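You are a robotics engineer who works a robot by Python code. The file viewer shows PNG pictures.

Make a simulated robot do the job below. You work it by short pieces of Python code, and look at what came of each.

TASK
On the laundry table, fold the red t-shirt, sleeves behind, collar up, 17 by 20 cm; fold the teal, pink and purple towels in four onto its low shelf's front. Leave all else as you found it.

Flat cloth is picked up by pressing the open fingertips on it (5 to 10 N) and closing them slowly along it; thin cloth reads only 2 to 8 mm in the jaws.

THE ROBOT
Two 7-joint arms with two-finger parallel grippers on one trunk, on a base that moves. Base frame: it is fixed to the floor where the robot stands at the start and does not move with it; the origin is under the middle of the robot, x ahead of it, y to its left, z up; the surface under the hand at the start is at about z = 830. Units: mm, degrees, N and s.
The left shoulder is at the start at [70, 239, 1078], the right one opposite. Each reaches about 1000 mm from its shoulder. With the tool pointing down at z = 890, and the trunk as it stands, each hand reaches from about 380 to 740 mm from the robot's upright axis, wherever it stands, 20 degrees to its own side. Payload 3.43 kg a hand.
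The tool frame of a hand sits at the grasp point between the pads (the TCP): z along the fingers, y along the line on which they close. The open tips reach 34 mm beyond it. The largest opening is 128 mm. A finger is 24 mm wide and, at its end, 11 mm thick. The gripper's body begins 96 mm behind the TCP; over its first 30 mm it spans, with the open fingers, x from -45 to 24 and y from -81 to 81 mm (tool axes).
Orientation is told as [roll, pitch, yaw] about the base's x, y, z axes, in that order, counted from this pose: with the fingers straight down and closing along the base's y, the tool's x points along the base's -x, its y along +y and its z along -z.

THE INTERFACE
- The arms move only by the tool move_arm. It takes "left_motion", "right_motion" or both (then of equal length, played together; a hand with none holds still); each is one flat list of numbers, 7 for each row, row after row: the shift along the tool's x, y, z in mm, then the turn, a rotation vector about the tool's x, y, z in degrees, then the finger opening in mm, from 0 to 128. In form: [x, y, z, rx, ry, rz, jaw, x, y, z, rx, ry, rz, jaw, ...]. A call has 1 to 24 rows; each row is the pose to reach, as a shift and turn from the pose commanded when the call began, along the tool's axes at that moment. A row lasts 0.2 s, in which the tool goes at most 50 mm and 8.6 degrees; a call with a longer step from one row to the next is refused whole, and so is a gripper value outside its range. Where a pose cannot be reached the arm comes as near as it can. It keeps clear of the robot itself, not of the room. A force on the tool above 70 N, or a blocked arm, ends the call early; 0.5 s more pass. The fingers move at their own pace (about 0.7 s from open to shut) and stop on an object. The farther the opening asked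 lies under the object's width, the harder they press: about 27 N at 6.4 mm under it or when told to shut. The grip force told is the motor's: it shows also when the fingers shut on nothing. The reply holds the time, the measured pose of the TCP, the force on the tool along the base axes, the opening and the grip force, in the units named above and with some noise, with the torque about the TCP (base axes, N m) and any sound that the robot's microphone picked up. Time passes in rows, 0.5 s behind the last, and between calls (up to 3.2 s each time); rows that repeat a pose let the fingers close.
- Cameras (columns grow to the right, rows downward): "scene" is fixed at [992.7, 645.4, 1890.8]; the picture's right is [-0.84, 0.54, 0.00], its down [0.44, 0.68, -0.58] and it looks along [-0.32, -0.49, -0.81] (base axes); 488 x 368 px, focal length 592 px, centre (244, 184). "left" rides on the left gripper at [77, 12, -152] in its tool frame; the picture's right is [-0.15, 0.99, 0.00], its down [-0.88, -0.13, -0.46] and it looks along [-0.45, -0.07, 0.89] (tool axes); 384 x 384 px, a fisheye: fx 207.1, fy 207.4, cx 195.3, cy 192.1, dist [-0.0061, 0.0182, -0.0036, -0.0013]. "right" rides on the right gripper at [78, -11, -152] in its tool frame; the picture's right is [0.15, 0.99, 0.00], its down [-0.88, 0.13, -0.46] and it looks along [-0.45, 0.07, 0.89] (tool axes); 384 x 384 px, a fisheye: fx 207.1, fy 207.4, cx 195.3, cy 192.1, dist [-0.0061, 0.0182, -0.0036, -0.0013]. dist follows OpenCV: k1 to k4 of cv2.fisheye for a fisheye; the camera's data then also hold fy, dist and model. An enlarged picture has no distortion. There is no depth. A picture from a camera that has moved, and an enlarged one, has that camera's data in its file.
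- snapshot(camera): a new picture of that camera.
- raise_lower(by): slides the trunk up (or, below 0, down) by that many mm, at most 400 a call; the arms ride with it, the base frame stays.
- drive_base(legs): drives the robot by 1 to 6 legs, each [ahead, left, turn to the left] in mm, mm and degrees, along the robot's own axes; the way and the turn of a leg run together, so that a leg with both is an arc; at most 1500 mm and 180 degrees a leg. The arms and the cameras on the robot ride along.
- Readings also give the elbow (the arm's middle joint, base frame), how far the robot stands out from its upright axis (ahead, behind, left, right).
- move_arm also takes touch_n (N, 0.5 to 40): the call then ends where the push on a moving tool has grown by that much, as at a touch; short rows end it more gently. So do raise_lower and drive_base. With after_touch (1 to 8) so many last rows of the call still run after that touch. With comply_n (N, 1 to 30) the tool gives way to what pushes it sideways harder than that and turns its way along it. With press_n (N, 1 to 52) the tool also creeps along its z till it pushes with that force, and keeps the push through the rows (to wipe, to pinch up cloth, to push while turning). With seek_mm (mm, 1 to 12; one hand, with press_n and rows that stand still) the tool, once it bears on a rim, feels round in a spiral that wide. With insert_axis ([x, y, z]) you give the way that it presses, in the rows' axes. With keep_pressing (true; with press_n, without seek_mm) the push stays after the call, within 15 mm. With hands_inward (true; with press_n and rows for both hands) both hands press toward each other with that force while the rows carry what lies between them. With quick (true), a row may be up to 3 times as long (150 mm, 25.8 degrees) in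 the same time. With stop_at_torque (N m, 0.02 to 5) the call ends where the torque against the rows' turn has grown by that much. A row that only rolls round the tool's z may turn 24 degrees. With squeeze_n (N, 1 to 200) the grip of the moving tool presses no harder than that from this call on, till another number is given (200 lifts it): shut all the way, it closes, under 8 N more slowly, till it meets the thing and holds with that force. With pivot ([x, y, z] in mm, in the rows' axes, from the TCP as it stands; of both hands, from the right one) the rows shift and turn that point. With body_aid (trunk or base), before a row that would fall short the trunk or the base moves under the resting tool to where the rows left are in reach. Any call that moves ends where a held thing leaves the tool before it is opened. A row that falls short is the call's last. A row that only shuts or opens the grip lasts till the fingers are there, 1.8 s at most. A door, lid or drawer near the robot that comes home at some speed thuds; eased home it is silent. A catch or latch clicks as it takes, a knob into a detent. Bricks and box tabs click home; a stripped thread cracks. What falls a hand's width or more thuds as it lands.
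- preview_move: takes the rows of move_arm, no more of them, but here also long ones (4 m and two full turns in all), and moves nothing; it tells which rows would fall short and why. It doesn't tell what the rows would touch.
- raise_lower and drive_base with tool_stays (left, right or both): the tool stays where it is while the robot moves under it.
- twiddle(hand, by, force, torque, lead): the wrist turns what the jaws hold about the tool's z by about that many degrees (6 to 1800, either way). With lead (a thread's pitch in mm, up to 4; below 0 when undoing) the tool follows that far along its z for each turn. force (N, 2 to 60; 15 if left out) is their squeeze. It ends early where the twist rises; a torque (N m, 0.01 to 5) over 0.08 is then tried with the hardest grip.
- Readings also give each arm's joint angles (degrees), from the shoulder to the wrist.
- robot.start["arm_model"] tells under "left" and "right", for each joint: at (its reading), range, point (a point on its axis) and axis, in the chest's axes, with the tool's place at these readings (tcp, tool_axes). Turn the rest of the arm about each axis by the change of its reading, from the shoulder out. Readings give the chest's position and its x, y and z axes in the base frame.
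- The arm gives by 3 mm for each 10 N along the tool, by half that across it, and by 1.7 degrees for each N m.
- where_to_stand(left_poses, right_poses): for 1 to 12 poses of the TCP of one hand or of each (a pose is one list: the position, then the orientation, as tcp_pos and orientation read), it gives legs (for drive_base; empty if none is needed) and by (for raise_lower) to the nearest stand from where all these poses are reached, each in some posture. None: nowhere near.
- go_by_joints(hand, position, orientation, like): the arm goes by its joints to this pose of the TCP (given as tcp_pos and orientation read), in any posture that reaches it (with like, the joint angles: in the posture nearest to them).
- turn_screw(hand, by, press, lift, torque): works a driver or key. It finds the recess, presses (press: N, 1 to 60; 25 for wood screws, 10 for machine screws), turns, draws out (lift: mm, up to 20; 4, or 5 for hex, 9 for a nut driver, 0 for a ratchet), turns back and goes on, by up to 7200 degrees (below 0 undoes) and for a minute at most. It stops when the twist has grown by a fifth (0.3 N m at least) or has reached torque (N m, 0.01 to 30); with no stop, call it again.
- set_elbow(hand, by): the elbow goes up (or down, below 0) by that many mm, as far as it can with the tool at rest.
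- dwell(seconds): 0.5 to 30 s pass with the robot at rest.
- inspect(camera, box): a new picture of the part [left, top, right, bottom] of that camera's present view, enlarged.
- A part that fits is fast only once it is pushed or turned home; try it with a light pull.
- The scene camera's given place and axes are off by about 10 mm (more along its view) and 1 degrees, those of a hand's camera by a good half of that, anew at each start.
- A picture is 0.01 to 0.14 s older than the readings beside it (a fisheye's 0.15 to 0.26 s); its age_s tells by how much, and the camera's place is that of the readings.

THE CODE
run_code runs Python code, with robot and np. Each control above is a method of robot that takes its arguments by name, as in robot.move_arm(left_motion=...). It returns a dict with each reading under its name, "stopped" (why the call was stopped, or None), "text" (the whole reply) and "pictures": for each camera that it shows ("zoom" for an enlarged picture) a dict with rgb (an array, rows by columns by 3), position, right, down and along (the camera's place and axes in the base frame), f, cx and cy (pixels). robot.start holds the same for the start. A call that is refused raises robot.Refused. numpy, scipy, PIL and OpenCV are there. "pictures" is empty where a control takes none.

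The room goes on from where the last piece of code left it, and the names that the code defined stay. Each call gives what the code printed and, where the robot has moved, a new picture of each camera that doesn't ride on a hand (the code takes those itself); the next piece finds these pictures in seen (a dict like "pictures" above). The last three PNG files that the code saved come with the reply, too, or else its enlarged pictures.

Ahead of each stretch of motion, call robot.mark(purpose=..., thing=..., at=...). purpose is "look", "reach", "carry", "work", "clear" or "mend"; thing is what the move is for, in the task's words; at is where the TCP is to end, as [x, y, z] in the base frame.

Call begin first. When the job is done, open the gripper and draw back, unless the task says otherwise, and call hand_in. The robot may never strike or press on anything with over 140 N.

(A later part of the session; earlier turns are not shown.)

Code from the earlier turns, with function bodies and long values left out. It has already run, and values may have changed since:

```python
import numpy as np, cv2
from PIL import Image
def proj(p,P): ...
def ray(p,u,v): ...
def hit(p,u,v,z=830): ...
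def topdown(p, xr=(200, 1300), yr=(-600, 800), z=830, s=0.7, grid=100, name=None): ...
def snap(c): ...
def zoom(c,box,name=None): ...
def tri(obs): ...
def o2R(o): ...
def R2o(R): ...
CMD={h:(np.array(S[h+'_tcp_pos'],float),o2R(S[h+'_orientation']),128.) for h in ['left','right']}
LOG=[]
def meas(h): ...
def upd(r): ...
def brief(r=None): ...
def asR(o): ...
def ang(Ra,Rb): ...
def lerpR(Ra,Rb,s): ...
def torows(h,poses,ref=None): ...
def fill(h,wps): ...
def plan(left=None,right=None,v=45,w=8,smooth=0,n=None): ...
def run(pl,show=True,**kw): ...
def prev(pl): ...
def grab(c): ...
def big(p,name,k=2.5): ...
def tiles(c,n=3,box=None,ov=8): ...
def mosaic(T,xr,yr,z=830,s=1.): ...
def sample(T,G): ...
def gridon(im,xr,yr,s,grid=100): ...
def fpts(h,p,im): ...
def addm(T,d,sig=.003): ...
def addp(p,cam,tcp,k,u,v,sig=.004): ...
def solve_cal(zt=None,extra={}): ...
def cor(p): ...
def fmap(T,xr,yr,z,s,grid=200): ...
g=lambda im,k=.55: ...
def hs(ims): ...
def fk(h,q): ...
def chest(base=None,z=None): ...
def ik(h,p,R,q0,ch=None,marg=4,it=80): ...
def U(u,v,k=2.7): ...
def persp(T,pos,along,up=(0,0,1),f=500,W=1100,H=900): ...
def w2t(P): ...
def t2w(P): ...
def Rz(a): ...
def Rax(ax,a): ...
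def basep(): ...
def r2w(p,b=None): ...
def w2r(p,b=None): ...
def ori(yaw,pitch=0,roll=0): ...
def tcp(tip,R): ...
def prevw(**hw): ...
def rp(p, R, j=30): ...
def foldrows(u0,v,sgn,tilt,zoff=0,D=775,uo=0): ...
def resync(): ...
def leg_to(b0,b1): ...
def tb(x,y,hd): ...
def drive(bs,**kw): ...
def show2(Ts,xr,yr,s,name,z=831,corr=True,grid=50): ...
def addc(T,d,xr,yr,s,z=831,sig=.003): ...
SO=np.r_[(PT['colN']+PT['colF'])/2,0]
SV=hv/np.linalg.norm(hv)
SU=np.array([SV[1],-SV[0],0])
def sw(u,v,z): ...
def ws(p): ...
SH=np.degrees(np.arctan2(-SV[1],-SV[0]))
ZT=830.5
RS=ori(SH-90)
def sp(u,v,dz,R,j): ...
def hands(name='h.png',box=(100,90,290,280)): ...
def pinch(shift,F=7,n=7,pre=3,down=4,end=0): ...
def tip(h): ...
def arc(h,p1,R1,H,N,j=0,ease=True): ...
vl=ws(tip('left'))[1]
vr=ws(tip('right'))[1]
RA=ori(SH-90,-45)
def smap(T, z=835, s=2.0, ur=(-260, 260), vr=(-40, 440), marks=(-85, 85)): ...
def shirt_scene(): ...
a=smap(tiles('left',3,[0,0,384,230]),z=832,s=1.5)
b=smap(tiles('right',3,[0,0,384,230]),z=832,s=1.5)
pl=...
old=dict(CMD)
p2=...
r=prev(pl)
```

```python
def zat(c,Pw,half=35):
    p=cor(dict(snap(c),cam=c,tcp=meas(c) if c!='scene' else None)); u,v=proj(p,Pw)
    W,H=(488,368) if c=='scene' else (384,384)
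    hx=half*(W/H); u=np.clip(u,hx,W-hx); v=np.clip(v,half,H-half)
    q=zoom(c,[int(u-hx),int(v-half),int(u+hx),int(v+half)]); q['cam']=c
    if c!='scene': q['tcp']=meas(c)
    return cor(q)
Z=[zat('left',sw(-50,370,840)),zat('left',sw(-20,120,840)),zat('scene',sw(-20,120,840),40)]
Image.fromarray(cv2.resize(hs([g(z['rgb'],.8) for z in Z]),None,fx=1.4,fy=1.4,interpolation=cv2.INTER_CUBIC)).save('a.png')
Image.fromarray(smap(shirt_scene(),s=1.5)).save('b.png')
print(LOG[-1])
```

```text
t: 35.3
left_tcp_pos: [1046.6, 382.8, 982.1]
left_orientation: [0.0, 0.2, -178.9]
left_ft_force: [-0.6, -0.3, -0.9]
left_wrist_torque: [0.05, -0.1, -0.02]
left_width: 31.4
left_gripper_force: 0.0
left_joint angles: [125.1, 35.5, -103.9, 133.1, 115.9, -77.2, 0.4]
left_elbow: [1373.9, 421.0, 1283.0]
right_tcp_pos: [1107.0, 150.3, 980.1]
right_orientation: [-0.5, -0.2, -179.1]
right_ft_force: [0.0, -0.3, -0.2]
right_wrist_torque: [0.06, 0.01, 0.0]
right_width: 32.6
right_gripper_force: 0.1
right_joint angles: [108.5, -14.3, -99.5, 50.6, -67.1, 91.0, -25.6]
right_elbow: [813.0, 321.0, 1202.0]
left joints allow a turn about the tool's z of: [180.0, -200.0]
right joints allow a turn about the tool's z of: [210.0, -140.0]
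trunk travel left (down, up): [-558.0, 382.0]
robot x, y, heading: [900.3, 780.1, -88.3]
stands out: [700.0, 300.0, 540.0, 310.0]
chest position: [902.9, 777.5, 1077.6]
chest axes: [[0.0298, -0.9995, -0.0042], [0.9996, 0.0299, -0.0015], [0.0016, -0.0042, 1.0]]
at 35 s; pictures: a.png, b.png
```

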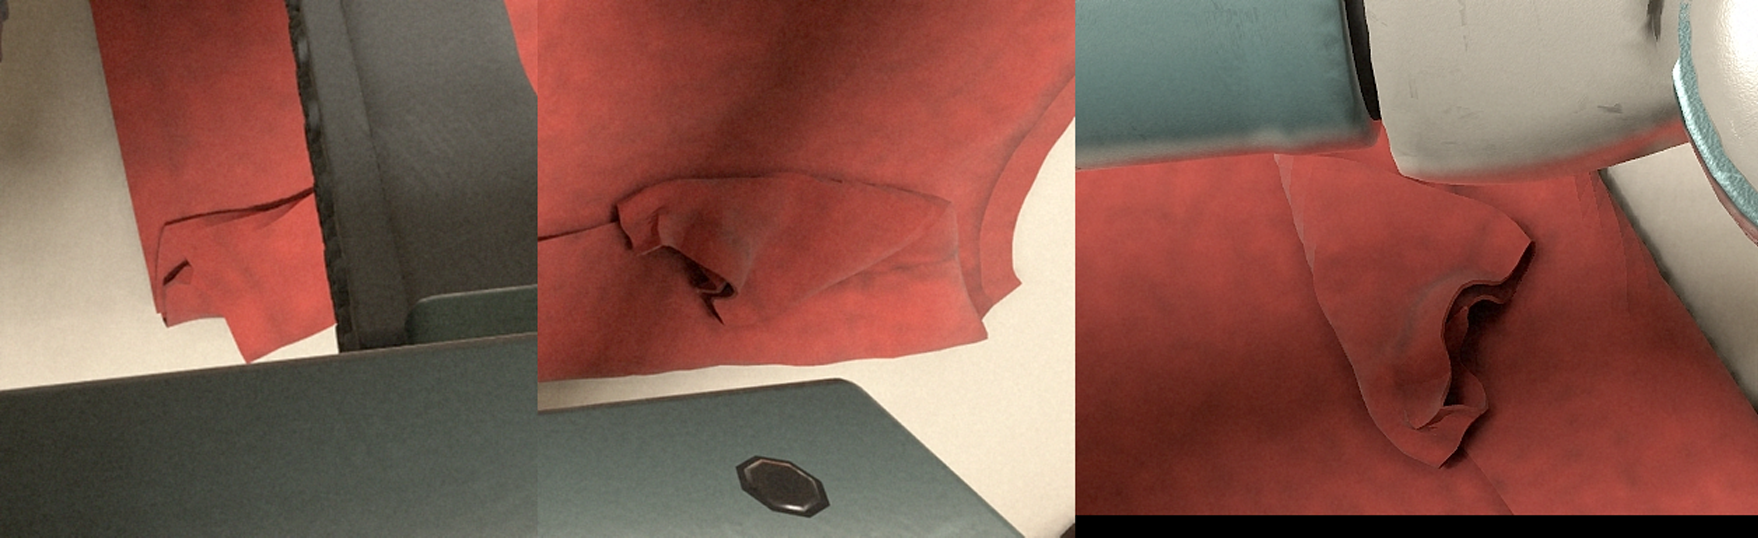

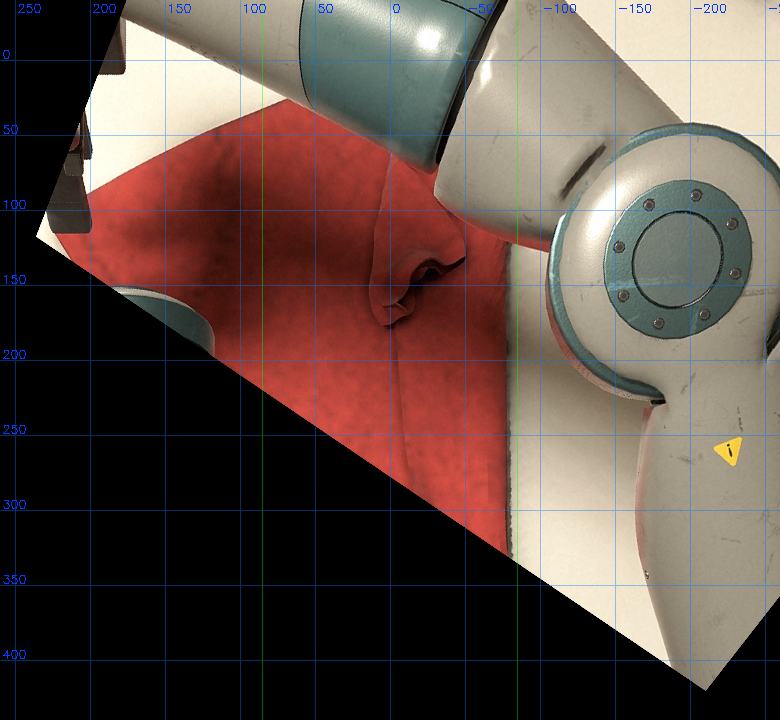

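```python
def t2(pairs):
    X,e=tri(pairs); return np.r_[ws(X),X[2]-ZT].round(1),e
zl=lambda u,v:(Z[1],(u-538)/1.4,v/1.4); zs=lambda u,v:(Z[2],(u-1075)/1.4,v/1.4)
print('tip',t2([zl(722,322),zs(1533,243)]))
print('arch',t2([zl(728,292),zs(1470,283)]))
print('low corner',t2([zl(632,252),zs(1486,408)]))
print('turn end',t2([zl(617,206),zs(1442,467)]))
for z in(5,10,15,20): print(z,ws(hit(Z[0],248/1.4,362/1.4,ZT+z)).round(),ws(hit(Z[0],165/1.4,323/1.4,ZT+z)).round(),ws(hit(Z[0],165/1.4,222/1.4,ZT+z)).round())
```

```text
tip (array([-49.3, 135.2,  14. ]), [0.7, 0.7])
arch (array([-27.3, 140.9,  22. ]), [0.2, 0.2])
low corner (array([-13.9, 171. ,   8.7]), [0.1, 0.1])
turn end (array([  4.6, 176.8,   3.6]), [0.7, 0.7])
5 [-96. 380.] [-77. 401.] [-41. 396.]
10 [-90. 379.] [-72. 401.] [-36. 396.]
15 [-85. 379.] [-67. 400.] [-32. 395.]
20 [-80. 379.] [-62. 399.] [-27. 394.]
at 35 s; pictures: none, as the robot has not moved
```

```python
RP=ori(SH)
pl=plan(left=[sp(-60,368,70,ori(SH-15),28),sp(-84,368,30,RP,28)],right=[sp(-15,128,75,ori(SH-15),30),sp(-41,128,36,RP,30)])
r=prev(pl)
if 'every row is in reach' in r:
    robot.mark(purpose='mend',thing='red t-shirt',at=[float(x) for x in pl['right'][-1][0]])
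    run(pl)
    Z2=[zat('left',sw(-70,375,840),55),zat('right',sw(-35,135,845),55)]
    Image.fromarray(cv2.resize(hs([g(z['rgb'],.8) for z in Z2]),None,fx=2,fy=2,interpolation=cv2.INTER_CUBIC)).save('a.png')
```

```text
every row is in reach
t 39.0 stopped: None
  left [819.1, 369.5, 891.8] [0.3, 0.1, -89.1] F [0.1, 0.1, -0.5] w 28.5 g 0.2 q [127.9, -4.1, -117.8, 114.3, 119.8, -51.8, 97.3]
  right [866.6, 130.9, 899.8] [0.4, 0.1, -89.0] F [-0.1, 0.0, 0.4] w 29.6 g 0.1 q [100.4, 19.2, -96.8, 86.0, -79.9, 87.0, -113.3]
["left joints allow a turn about the tool's z of: [280.0, -90.0]", "right joints allow a turn about the tool's z of: [310.0, -50.0]"]
at 39 s; pictures: scene, a.png
```

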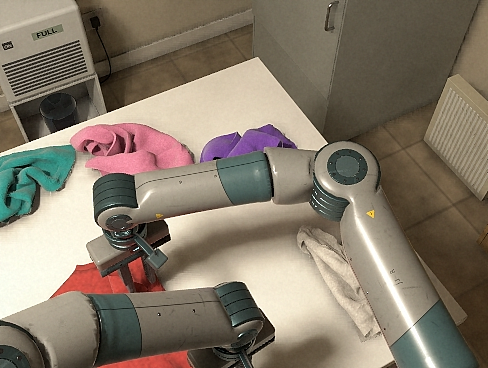

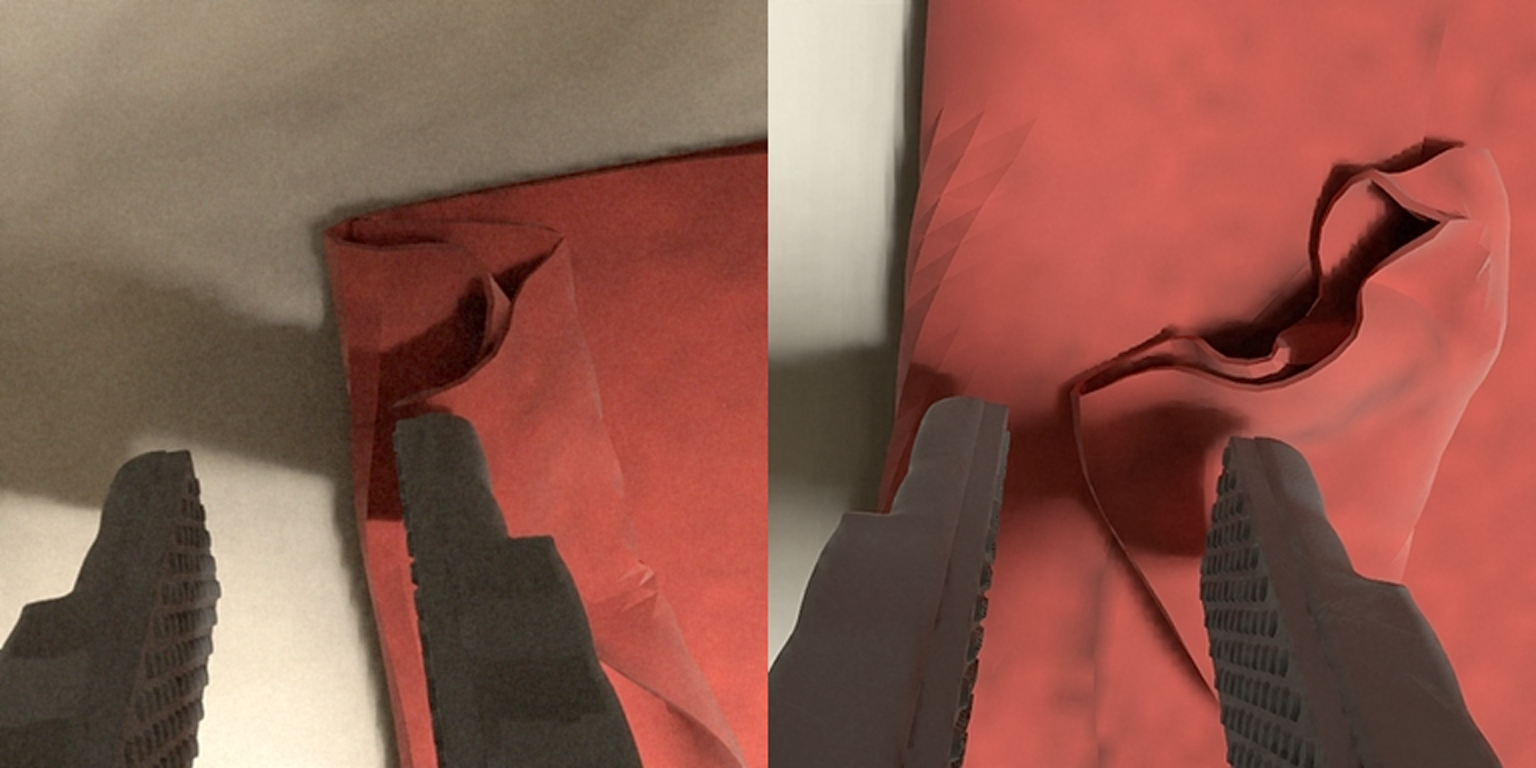

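```python
print('hem corner',t2([(Z2[0],393/2,406/2),(Z[0],248/1.4,362/1.4)]))
print('fold end',t2([(Z2[0],328/2,235/2),(Z[0],165/1.4,323/1.4)]))
print('turn',t2([(Z2[0],560/2,234/2),(Z[0],165/1.4,222/1.4)]))
print('sleeve tip',t2([(Z2[1],(1072-768)/2,388/2),zl(722,322),zs(1533,243)]))
print(ws(tip('left')),ws(tip('right')),tip('left')[2]-ZT,tip('right')[2]-ZT)
```

```text
hem corner (array([-68.9, 379.8,  28.9]), [1.7, 1.7])
fold end (array([-74.6, 401.5,   7.1]), [0.7, 0.7])
turn (array([-39.7, 396.4,   5.7]), [0.5, 0.5])
sleeve tip (array([-47.8, 136.9,  16.1]), [1.0, 0.9, 1.4])
[-84. 368.] [-41. 128.] 30.0 36.0
at 39 s; pictures: none, as the robot has not moved
```

```python
pl={'left':[sp(-80,368,37,RP,34),sp(-58,368,37,RP,38),sp(-58,368,24,RP,38),sp(-58,368,14,RP,38)]+[sp(-58+.5*k,368,14,RP,38*(1-k/6)) for k in range(1,7)]+[sp(-55,368,14,RP,0)],
    'right':[sp(-41,130,32,RP,30),sp(-41,130,24,RP,30),sp(-41,130,16,RP,30),sp(-41,130,10,RP,30)]+[sp(-41+.8*k,130,10,RP,30*(1-k/6)) for k in range(1,7)]+[sp(-36,130,10,RP,0)]}
robot.mark(purpose='mend',thing='red t-shirt',at=[float(x) for x in pl['right'][-1][0]])
run(pl)
Z2=[zat('left',sw(-60,370,845),55),zat('right',sw(-35,135,845),55)]
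Image.fromarray(cv2.resize(hs([g(z['rgb'],.8) for z in Z2]),None,fx=2,fy=2,interpolation=cv2.INTER_CUBIC)).save('a.png')
```

```text
t 43.4 stopped: None
  left [848.2, 369.8, 876.6] [0.1, -0.1, -89.2] F [0.8, 0.0, 0.1] w 3.7 g 26.9 q [127.5, -1.6, -120.6, 118.5, 116.0, -48.9, 98.8]
  right [871.7, 133.0, 874.5] [0.4, 0.1, -88.9] F [-0.5, -0.9, 0.7] w 2.6 g 27.3 q [98.4, 18.7, -97.6, 86.6, -81.8, 85.3, -112.3]
["left joints allow a turn about the tool's z of: [280.0, -100.0]", "right joints allow a turn about the tool's z of: [300.0, -60.0]"]
at 44 s; pictures: scene, a.png
```

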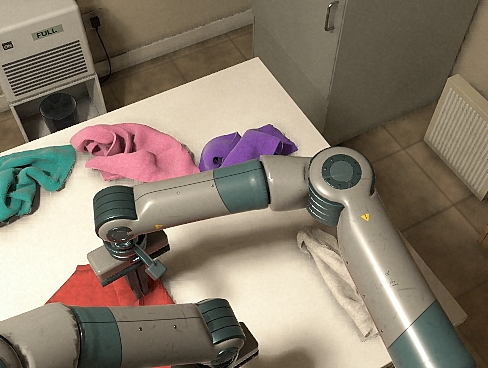

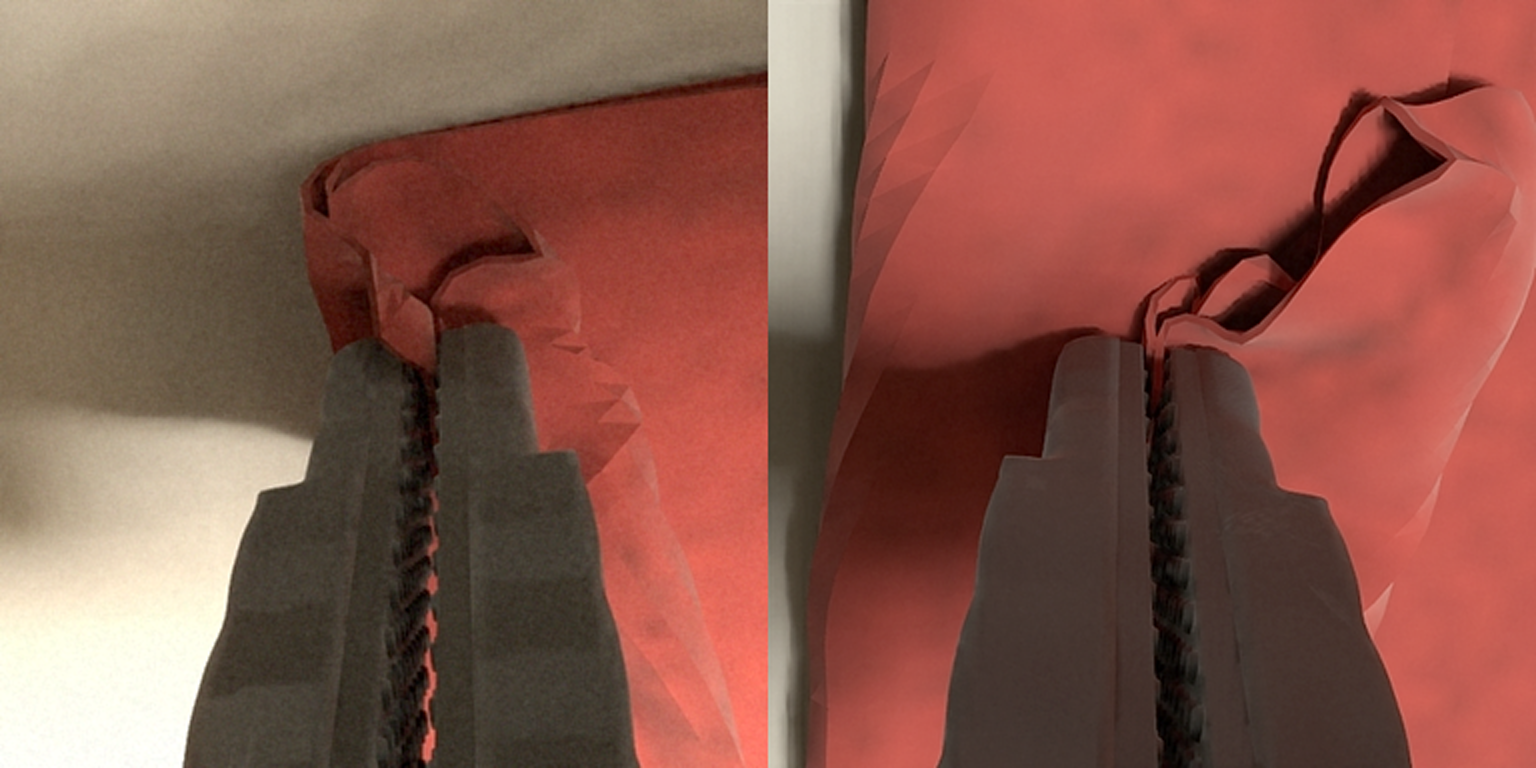

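```python
pl=plan(left=[sp(-72,372,34,RP,0),sp(-106,378,40,RP,0)],right=[sp(-50,124,70,RP,0),sp(-116,112,116,RP,0)],v=24)
robot.mark(purpose='mend',thing='red t-shirt',at=[float(x) for x in pl['right'][-1][0]])
run(pl)
Z2=[zat('left',sw(-80,350,845),80),zat('right',sw(-80,150,845),95)]
Image.fromarray(cv2.resize(hs([g(z['rgb'],.8) for z in Z2]),None,fx=2,fy=2,interpolation=cv2.INTER_CUBIC)).save('a.png')
```

```text
t 45.9 stopped: None
  left [797.1, 379.1, 902.2] [0.1, -0.1, -89.1] F [0.3, -1.4, -1.2] w 3.7 g 27.0 q [128.6, -6.3, -115.6, 112.7, 121.4, -52.7, 98.2]
  right [791.7, 113.2, 979.7] [0.4, 0.1, -89.0] F [0.2, 0.0, 0.0] w 2.6 g 27.2 q [106.1, 25.8, -94.6, 83.6, -75.8, 93.7, -121.5]
["left joints allow a turn about the tool's z of: [280.0, -80.0]", "right joints allow a turn about the tool's z of: [310.0, -50.0]"]
at 46 s; pictures: scene, a.png
```

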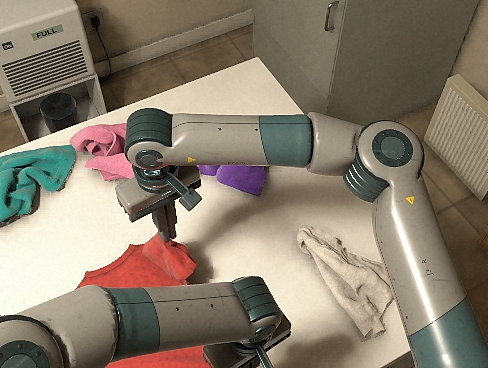

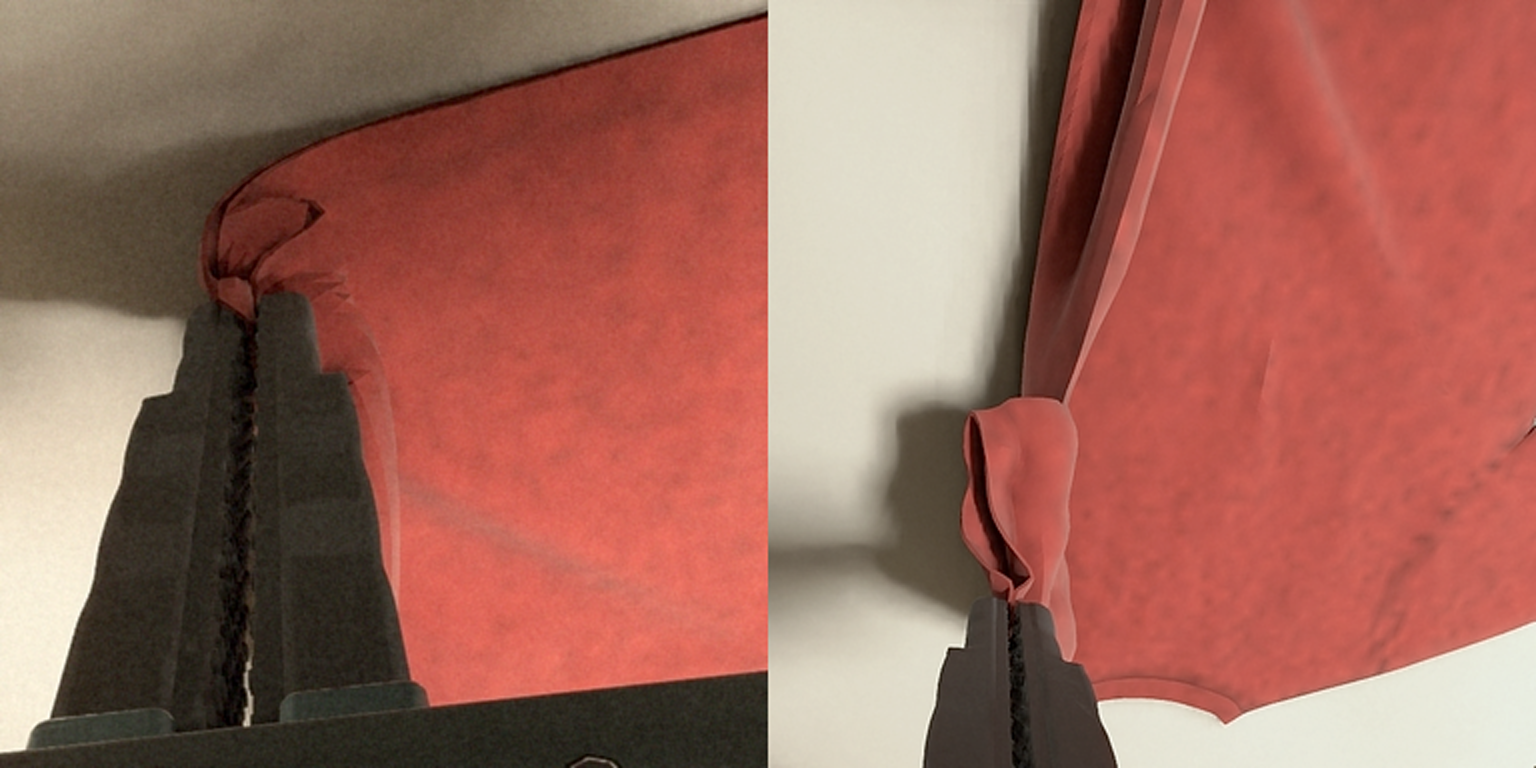

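```python
a=smap(tiles('left',3,[60,60,384,280]),z=833,s=1.5); b=smap(tiles('right',3,[60,0,384,280]),z=833,s=1.5)
Image.fromarray(np.hstack([a,b])).save('a.png')
Image.fromarray(smap(shirt_scene(),s=1.5,z=833)).save('b.png')
```

```text
at 46 s; pictures: a.png, b.png
```

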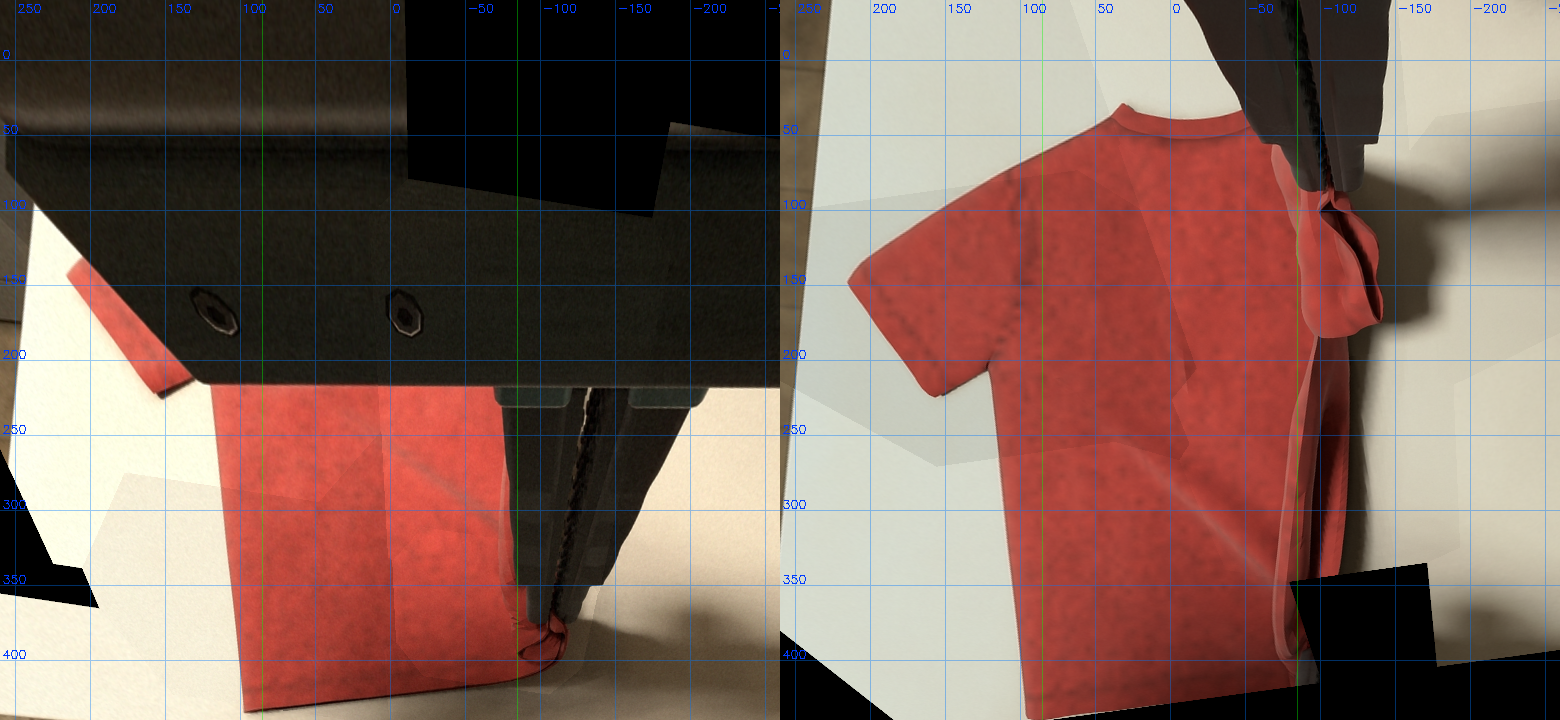

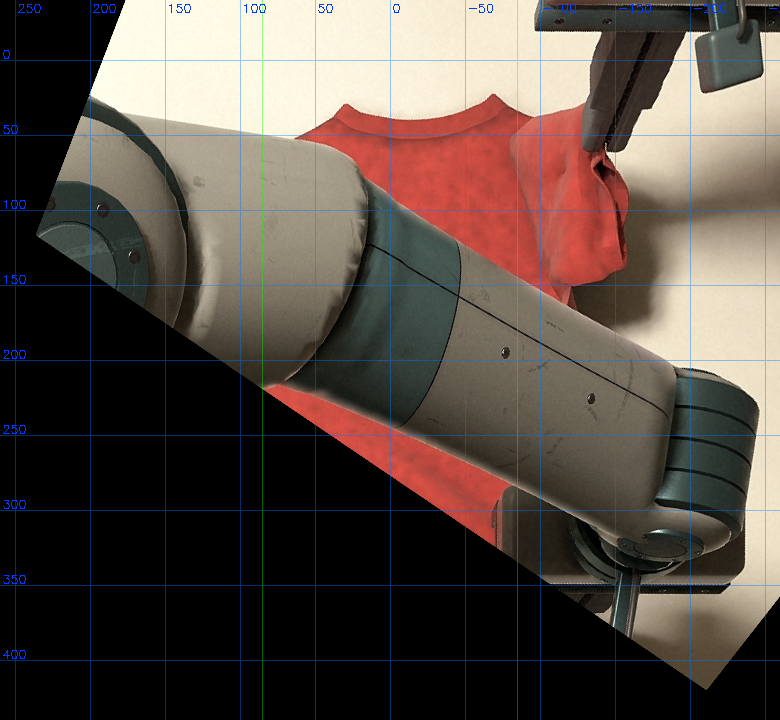

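```python
def setframe(c,hm):
    global SO,SV,SU,SH
    c=sw(*c,0); hm=sw(*hm,0); SO=c; SV=(hm-c)/np.linalg.norm(hm-c); SU=np.array([SV[1],-SV[0],0]); SH=np.degrees(np.arctan2(-SV[1],-SV[0])); print(SO,SH)
setframe((-19,26),(-53,421))
print(ws(tip('left')),ws(tip('right')))
RP=ori(SH)
ul,vl=ws(tip('left'))
def RR(a): return ori(SH,0,a)
print(RR(-45)[:,2],SU)
Lr=[sp(ul-5,vl+1,34,RP,0),sp(ul-11,vl+2,26,RP,0),sp(ul-16,vl+3,18,RP,0),sp(ul-19,vl+4,11,RP,0),sp(ul-19,vl+4,10,RP,12),sp(ul-16,vl+6,10,RP,26),sp(ul-15,vl+8,11,RP,28),sp(ul-12,vl+11,13,RP,28),
    sp(ul,vl+14,13,RP,28),sp(ul+16,vl+16,12,RP,28),sp(ul+34,vl+17,11,RP,28),sp(ul+52,vl+17,10,RP,28),sp(ul+68,vl+17,10,RP,28),sp(ul+82,vl+17,12,RP,28),sp(ul+92,vl+17,24,RP,28),sp(ul+98,vl+17,50,RP,28)]
ur_,vr=ws(tip('right')); Rr=[]
for k in range(1,17):
    s=(k/16)**1.3; a=s*np.pi/2
    Rr.append(sp(ur_+(54-ur_)*np.sin(a),vr+(106-vr)*s,14+(116-14)*np.cos(a),RR(-42*s),0))
pl={'left':Lr,'right':Rr}
r=prev(pl)
if 'every row is in reach' in r:
    robot.mark(purpose='mend',thing='red t-shirt',at=[float(x) for x in pl['right'][-1][0]])
    run(pl)
    a=smap(tiles('left',3,[30,40,384,280]),z=836,s=1.5); b=smap(tiles('right',3,[0,0,384,280]),z=836,s=1.5)
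    Image.fromarray(np.hstack([a,b])).save('a.png')
    hands(box=(50,30,340,290))
```

```text
[890.76404763  29.73781699   0.        ] -84.00197287324451
[-56.49237408 358.16422444] [-89.26738452  94.0017769 ]
[-0.70323572 -0.07388857 -0.70710678] [0.99452549 0.10449422 0.        ]
every row is in reach
t 50.9 stopped: None
  left [893.6, 405.8, 912.6] [0.2, -0.1, -84.2] F [0.4, -0.3, -1.0] w 28.5 g 0.0 q [134.5, 3.7, -120.0, 127.8, 118.9, -47.4, 104.4]
  right [956.0, 143.2, 869.2] [-41.7, 0.0, -83.8] F [-0.7, 0.6, -1.0] w 2.6 g 27.1 q [101.4, -15.9, -117.4, 58.0, -82.5, 108.3, -117.5]
["left joints allow a turn about the tool's z of: [190.0, -50.0]", "right joints allow a turn about the tool's z of: [120.0, -50.0]"]
at 51 s; pictures: scene, a.png, h.png
```

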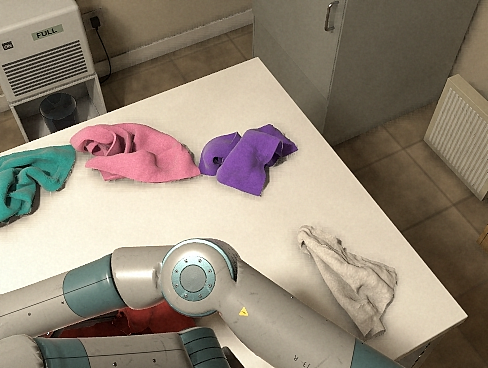

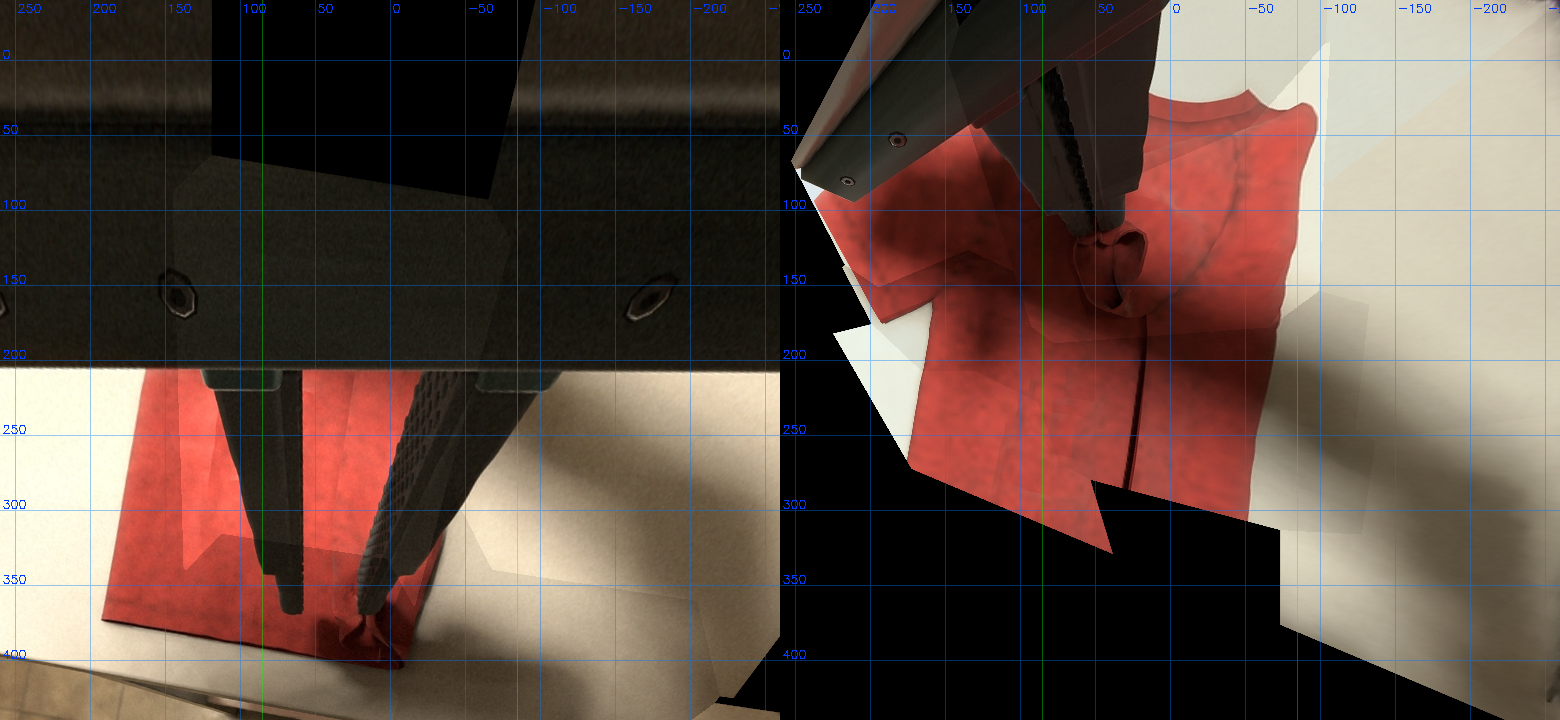

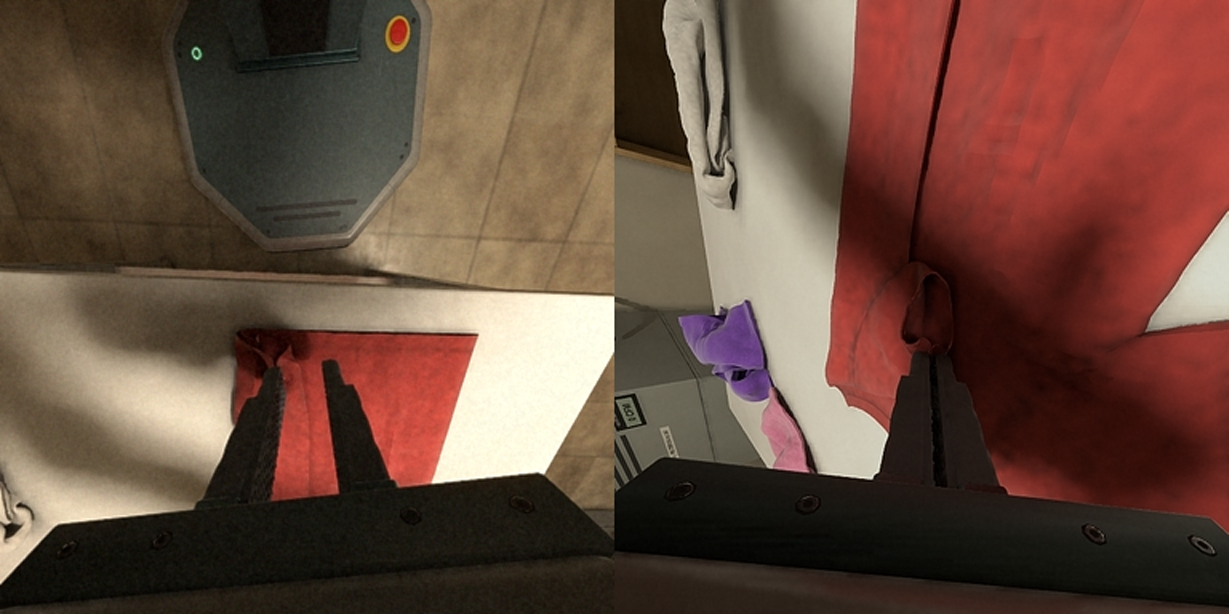

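```python
Z3=[zat('left',sw(15,375,845),32),zat('left',sw(15,350,845),60)]
Image.fromarray(cv2.resize(hs([g(z['rgb'],.7) for z in Z3]),None,fx=2,fy=2,interpolation=cv2.INTER_CUBIC)).save('a.png')
q=zoom('right',[120,0,260,110]); q['cam']='right'; q['tcp']=meas('right'); Z3.append(cor(q))
Image.fromarray(cv2.resize(g(q['rgb'],.7),None,fx=2,fy=2,interpolation=cv2.INTER_CUBIC)).save('b.png')
```

```text
at 51 s; pictures: a.png, b.png
```

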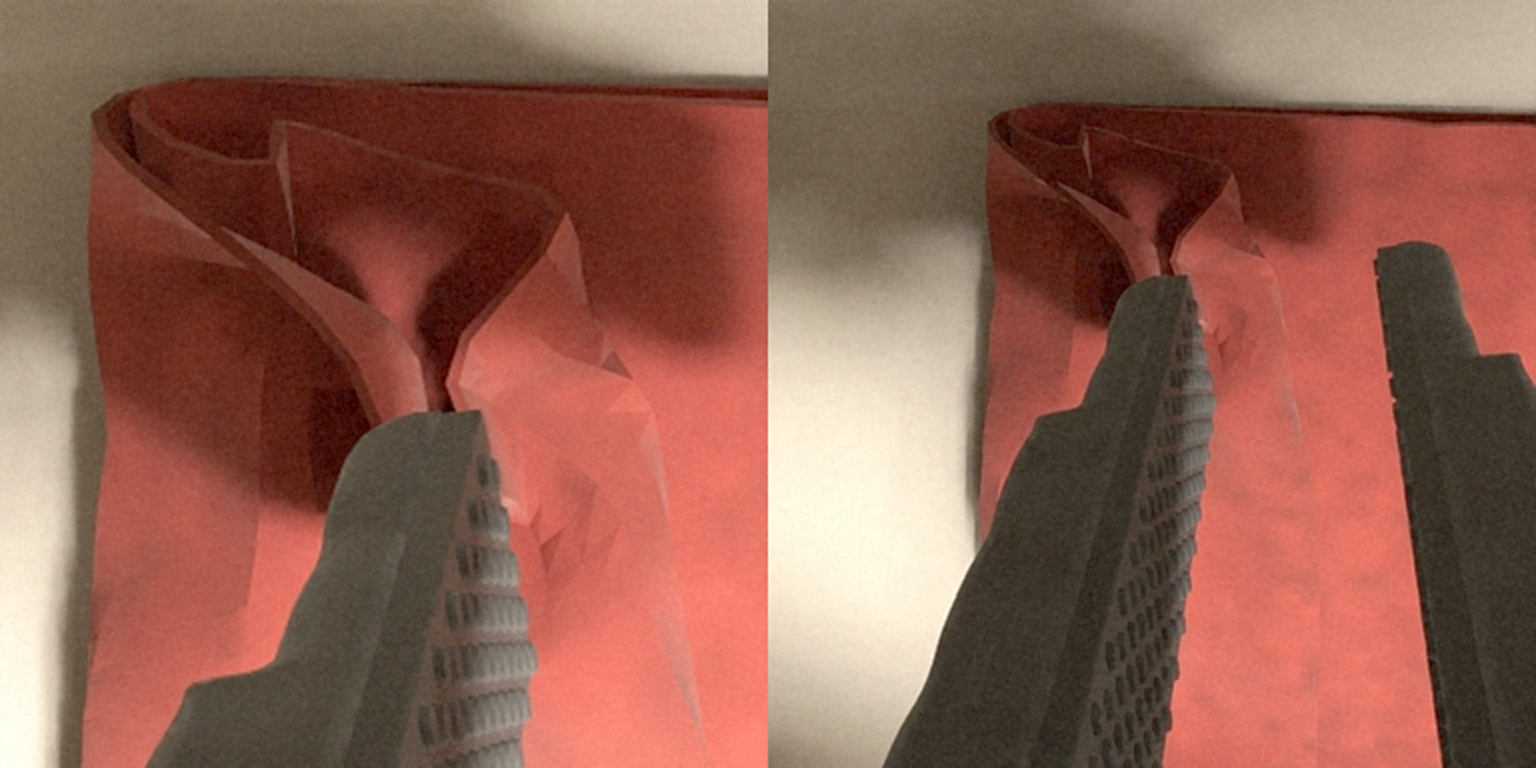

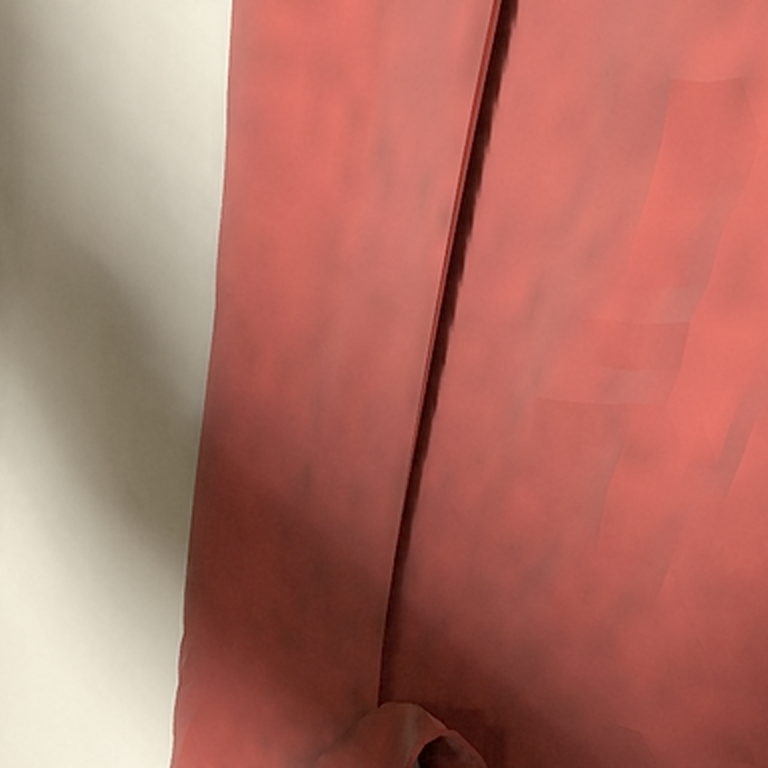

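```python
print('tip',ws(tip('left')),tip('left')[2]-ZT,'cam',ws(Z3[0]['position']),Z3[0]['position'][2]-ZT)
for z in(15,25,35,45): print(z,'apex',ws(hit(Z3[0],438/2,420/2,ZT+z)).round(),'kink',ws(hit(Z3[0],452/2,385/2,ZT+z)).round())
for z in(3,8,14): print(z,'fold end',ws(hit(Z3[0],95/2,115/2,ZT+z)).round(),'turn',ws(hit(Z3[0],567/2,210/2,ZT+z)).round(),'base end',ws(hit(Z3[0],180/2,78/2,ZT+z)).round())
Image.fromarray(cv2.resize(g(snap('right')['rgb'],.7),None,fx=2.5,fy=2.5,interpolation=cv2.INTER_CUBIC)).save('a.png')
```

```text
tip [ 41.50762592 375.16422444] 50.0 cam [ 56.10796534 451.69421263] 230.5575762637343
15 apex [ 18. 373.] kink [ 20. 376.]
25 apex [ 20. 376.] kink [ 22. 380.]
35 apex [ 22. 380.] kink [ 24. 383.]
45 apex [ 24. 384.] kink [ 25. 387.]
3 fold end [-10. 404.] turn [ 33. 388.] base end [ -1. 406.]
8 fold end [ -9. 405.] turn [ 34. 389.] base end [ -0. 407.]
14 fold end [ -7. 406.] turn [ 34. 391.] base end [  1. 409.]
at 51 s; pictures: a.png
```

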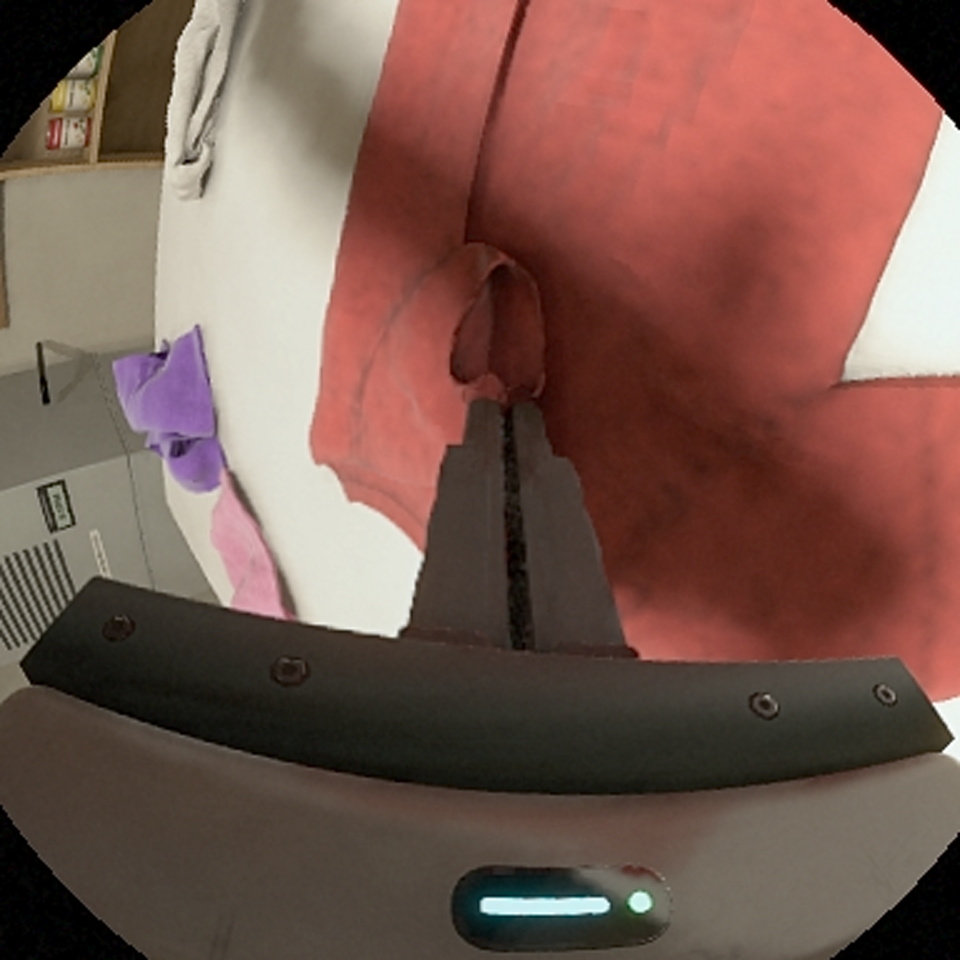

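```python
pl={'left':[sp(36,375,62,RP,34),sp(24,372,68,RP,40)]}
robot.mark(purpose='mend',thing='red t-shirt',at=[float(x) for x in pl['left'][-1][0]])
run(pl)
Z4=[zat('left',sw(20,372,860),32),zat('left',sw(20,350,845),60)]
Image.fromarray(cv2.resize(hs([g(z['rgb'],.7) for z in Z4]),None,fx=2,fy=2,interpolation=cv2.INTER_CUBIC)).save('a.png')
```

```text
!! off/stop at chunk 0 of 2
t 51.6 stopped: None
  left [882.6, 403.6, 926.7] [0.2, 0.0, -84.2] F [0.7, -0.1, -0.9] w 40.3 g 0.1 q [134.8, 3.6, -117.9, 125.7, 121.5, -49.8, 102.9]
  right [955.8, 143.2, 869.3] [-41.7, 0.0, -83.8] F [-0.8, 0.8, -0.9] w 2.6 g 27.0 q [101.4, -15.9, -117.4, 58.0, -82.5, 108.3, -117.6]
['left hand out of reach, approached as far as the arm can: row 2 (row 2: the arm would meet the other arm; short by 8.0 mm and 0.0 degrees)', "left joints allow a turn about the tool's z of: [160.0, -40.0]"]
at 52 s; pictures: scene, a.png
```

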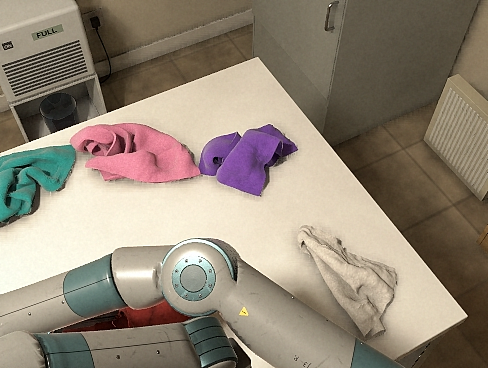

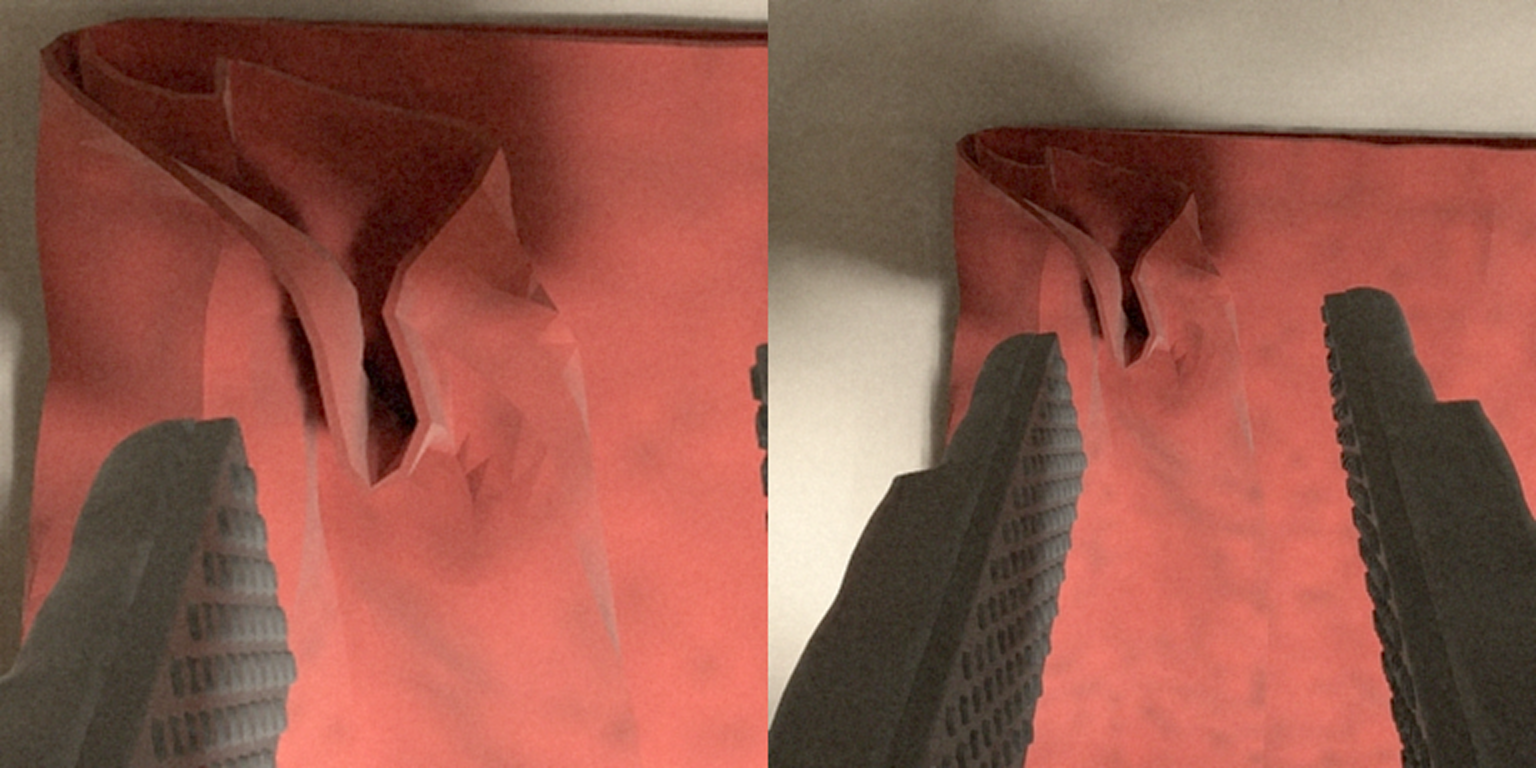

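```python
print('tip',ws(tip('left')),tip('left')[2]-ZT)
for n,a,b in(('kink',(452,385),(390,312)),('turn',(567,212),(501,148)),('fold',(95,117),(41,50)),('in',(283,122),(225,59)),('k2',(520,503),(440,428)),('outer',(410,345),(355,288))):
    print(n,t2([(Z3[0],a[0]/2,a[1]/2),(Z4[0],b[0]/2,b[1]/2)]))
for z in(20,30,40,50): print(z,'apex',ws(hit(Z4[0],375/2,483/2,ZT+z)).round())
```

```text
tip [ 31.06576465 372.66815784] 62.200207139635154
kink (array([ 16.6, 368.4,  -7. ]), [0.1, 0.1])
turn (array([ 30.8, 381.4, -20.2]), [0.0, 0.0])
fold (array([-18.3, 398.5, -23.8]), [0.3, 0.3])
in (array([  1.6, 394.7, -24.3]), [0.1, 0.1])
k2 (array([ 18. , 345.6, -28. ]), [0.6, 0.6])
outer (array([ 12.5, 371. , -11.8]), [0.7, 0.7])
20 apex [ 15. 360.]
30 apex [ 16. 364.]
40 apex [ 18. 368.]
50 apex [ 19. 372.]
at 52 s; pictures: none, as the robot has not moved
```

```python
u1,v1=ws(tip('right')); Ra=CMD['right'][1]
Rr=[sp(u1+1,v1,12,Ra,8),sp(u1+2,v1,13,Ra,18),sp(u1+6,v1,14,Ra,22),sp(u1+14,v1,17,Ra,22),sp(u1+26,v1,24,Ra,22),sp(u1+42,v1,42,RR(-35),22),sp(u1+62,v1,68,RR(-27),24),sp(u1+84,v1,95,RR(-19),26),sp(u1+108,v1,118,RR(-11),28),sp(u1+130,v1,132,RR(-4),30),sp(u1+142,v1,136,RR(0),30),sp(u1+146,v1,136,RR(0),30)]
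RL=ori(SH-4)
Lr=[sp(29,373,54,RP,34),sp(25,373,44,RL,30),sp(21,372,32,RL,27),sp(20,372,20,RL,26),sp(20,372,12,RL,26),sp(20,372,12,RL,26)]+[sp(20-k,372,12,RL,26*(1-k/5)) for k in range(1,6)]+[sp(15,372,12,RL,0)]
pl={'left':Lr,'right':Rr}
r=prev(pl)
if 'every row is in reach' in r:
    robot.mark(purpose='mend',thing='red t-shirt',at=[float(x) for x in pl['left'][-1][0]])
    run(pl)
    Z5=[zat('left',sw(20,372,845),45)]
    Image.fromarray(cv2.resize(hs([g(z['rgb'],.7) for z in Z5]),None,fx=2,fy=2,interpolation=cv2.INTER_CUBIC)).save('b.png')
    a=smap(tiles('left',3,[30,40,384,280]),z=836,s=1.5); b=smap(tiles('right',3,[0,0,384,280]),z=836,s=1.5)
    Image.fromarray(np.hstack([a,b])).save('a.png')
```

```text
every row is in reach
!! off/stop at chunk 0 of 12
t 52.6 stopped: None
  left [880.5, 404.1, 919.7] [0.2, 0.0, -84.2] F [-0.1, -0.7, -0.1] w 30.3 g 0.1 q [134.3, 2.9, -118.4, 125.7, 120.6, -49.1, 103.5]
  right [957.4, 143.0, 871.4] [-42.0, -0.1, -83.8] F [-2.5, 0.5, 6.7] w 17.4 g 0.1 q [100.6, -15.9, -115.8, 57.3, -84.3, 109.8, -117.8]
['left hand out of reach, approached as far as the arm can: row 2 (row 2: the arm would meet the other arm; short by 12.0 mm and 4.0 degrees)', "left joints allow a turn about the tool's z of: [160.0, -40.0]", "right joints allow a turn about the tool's z of: [10.0, -50.0]"]
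at 53 s; pictures: scene, b.png, a.png
```

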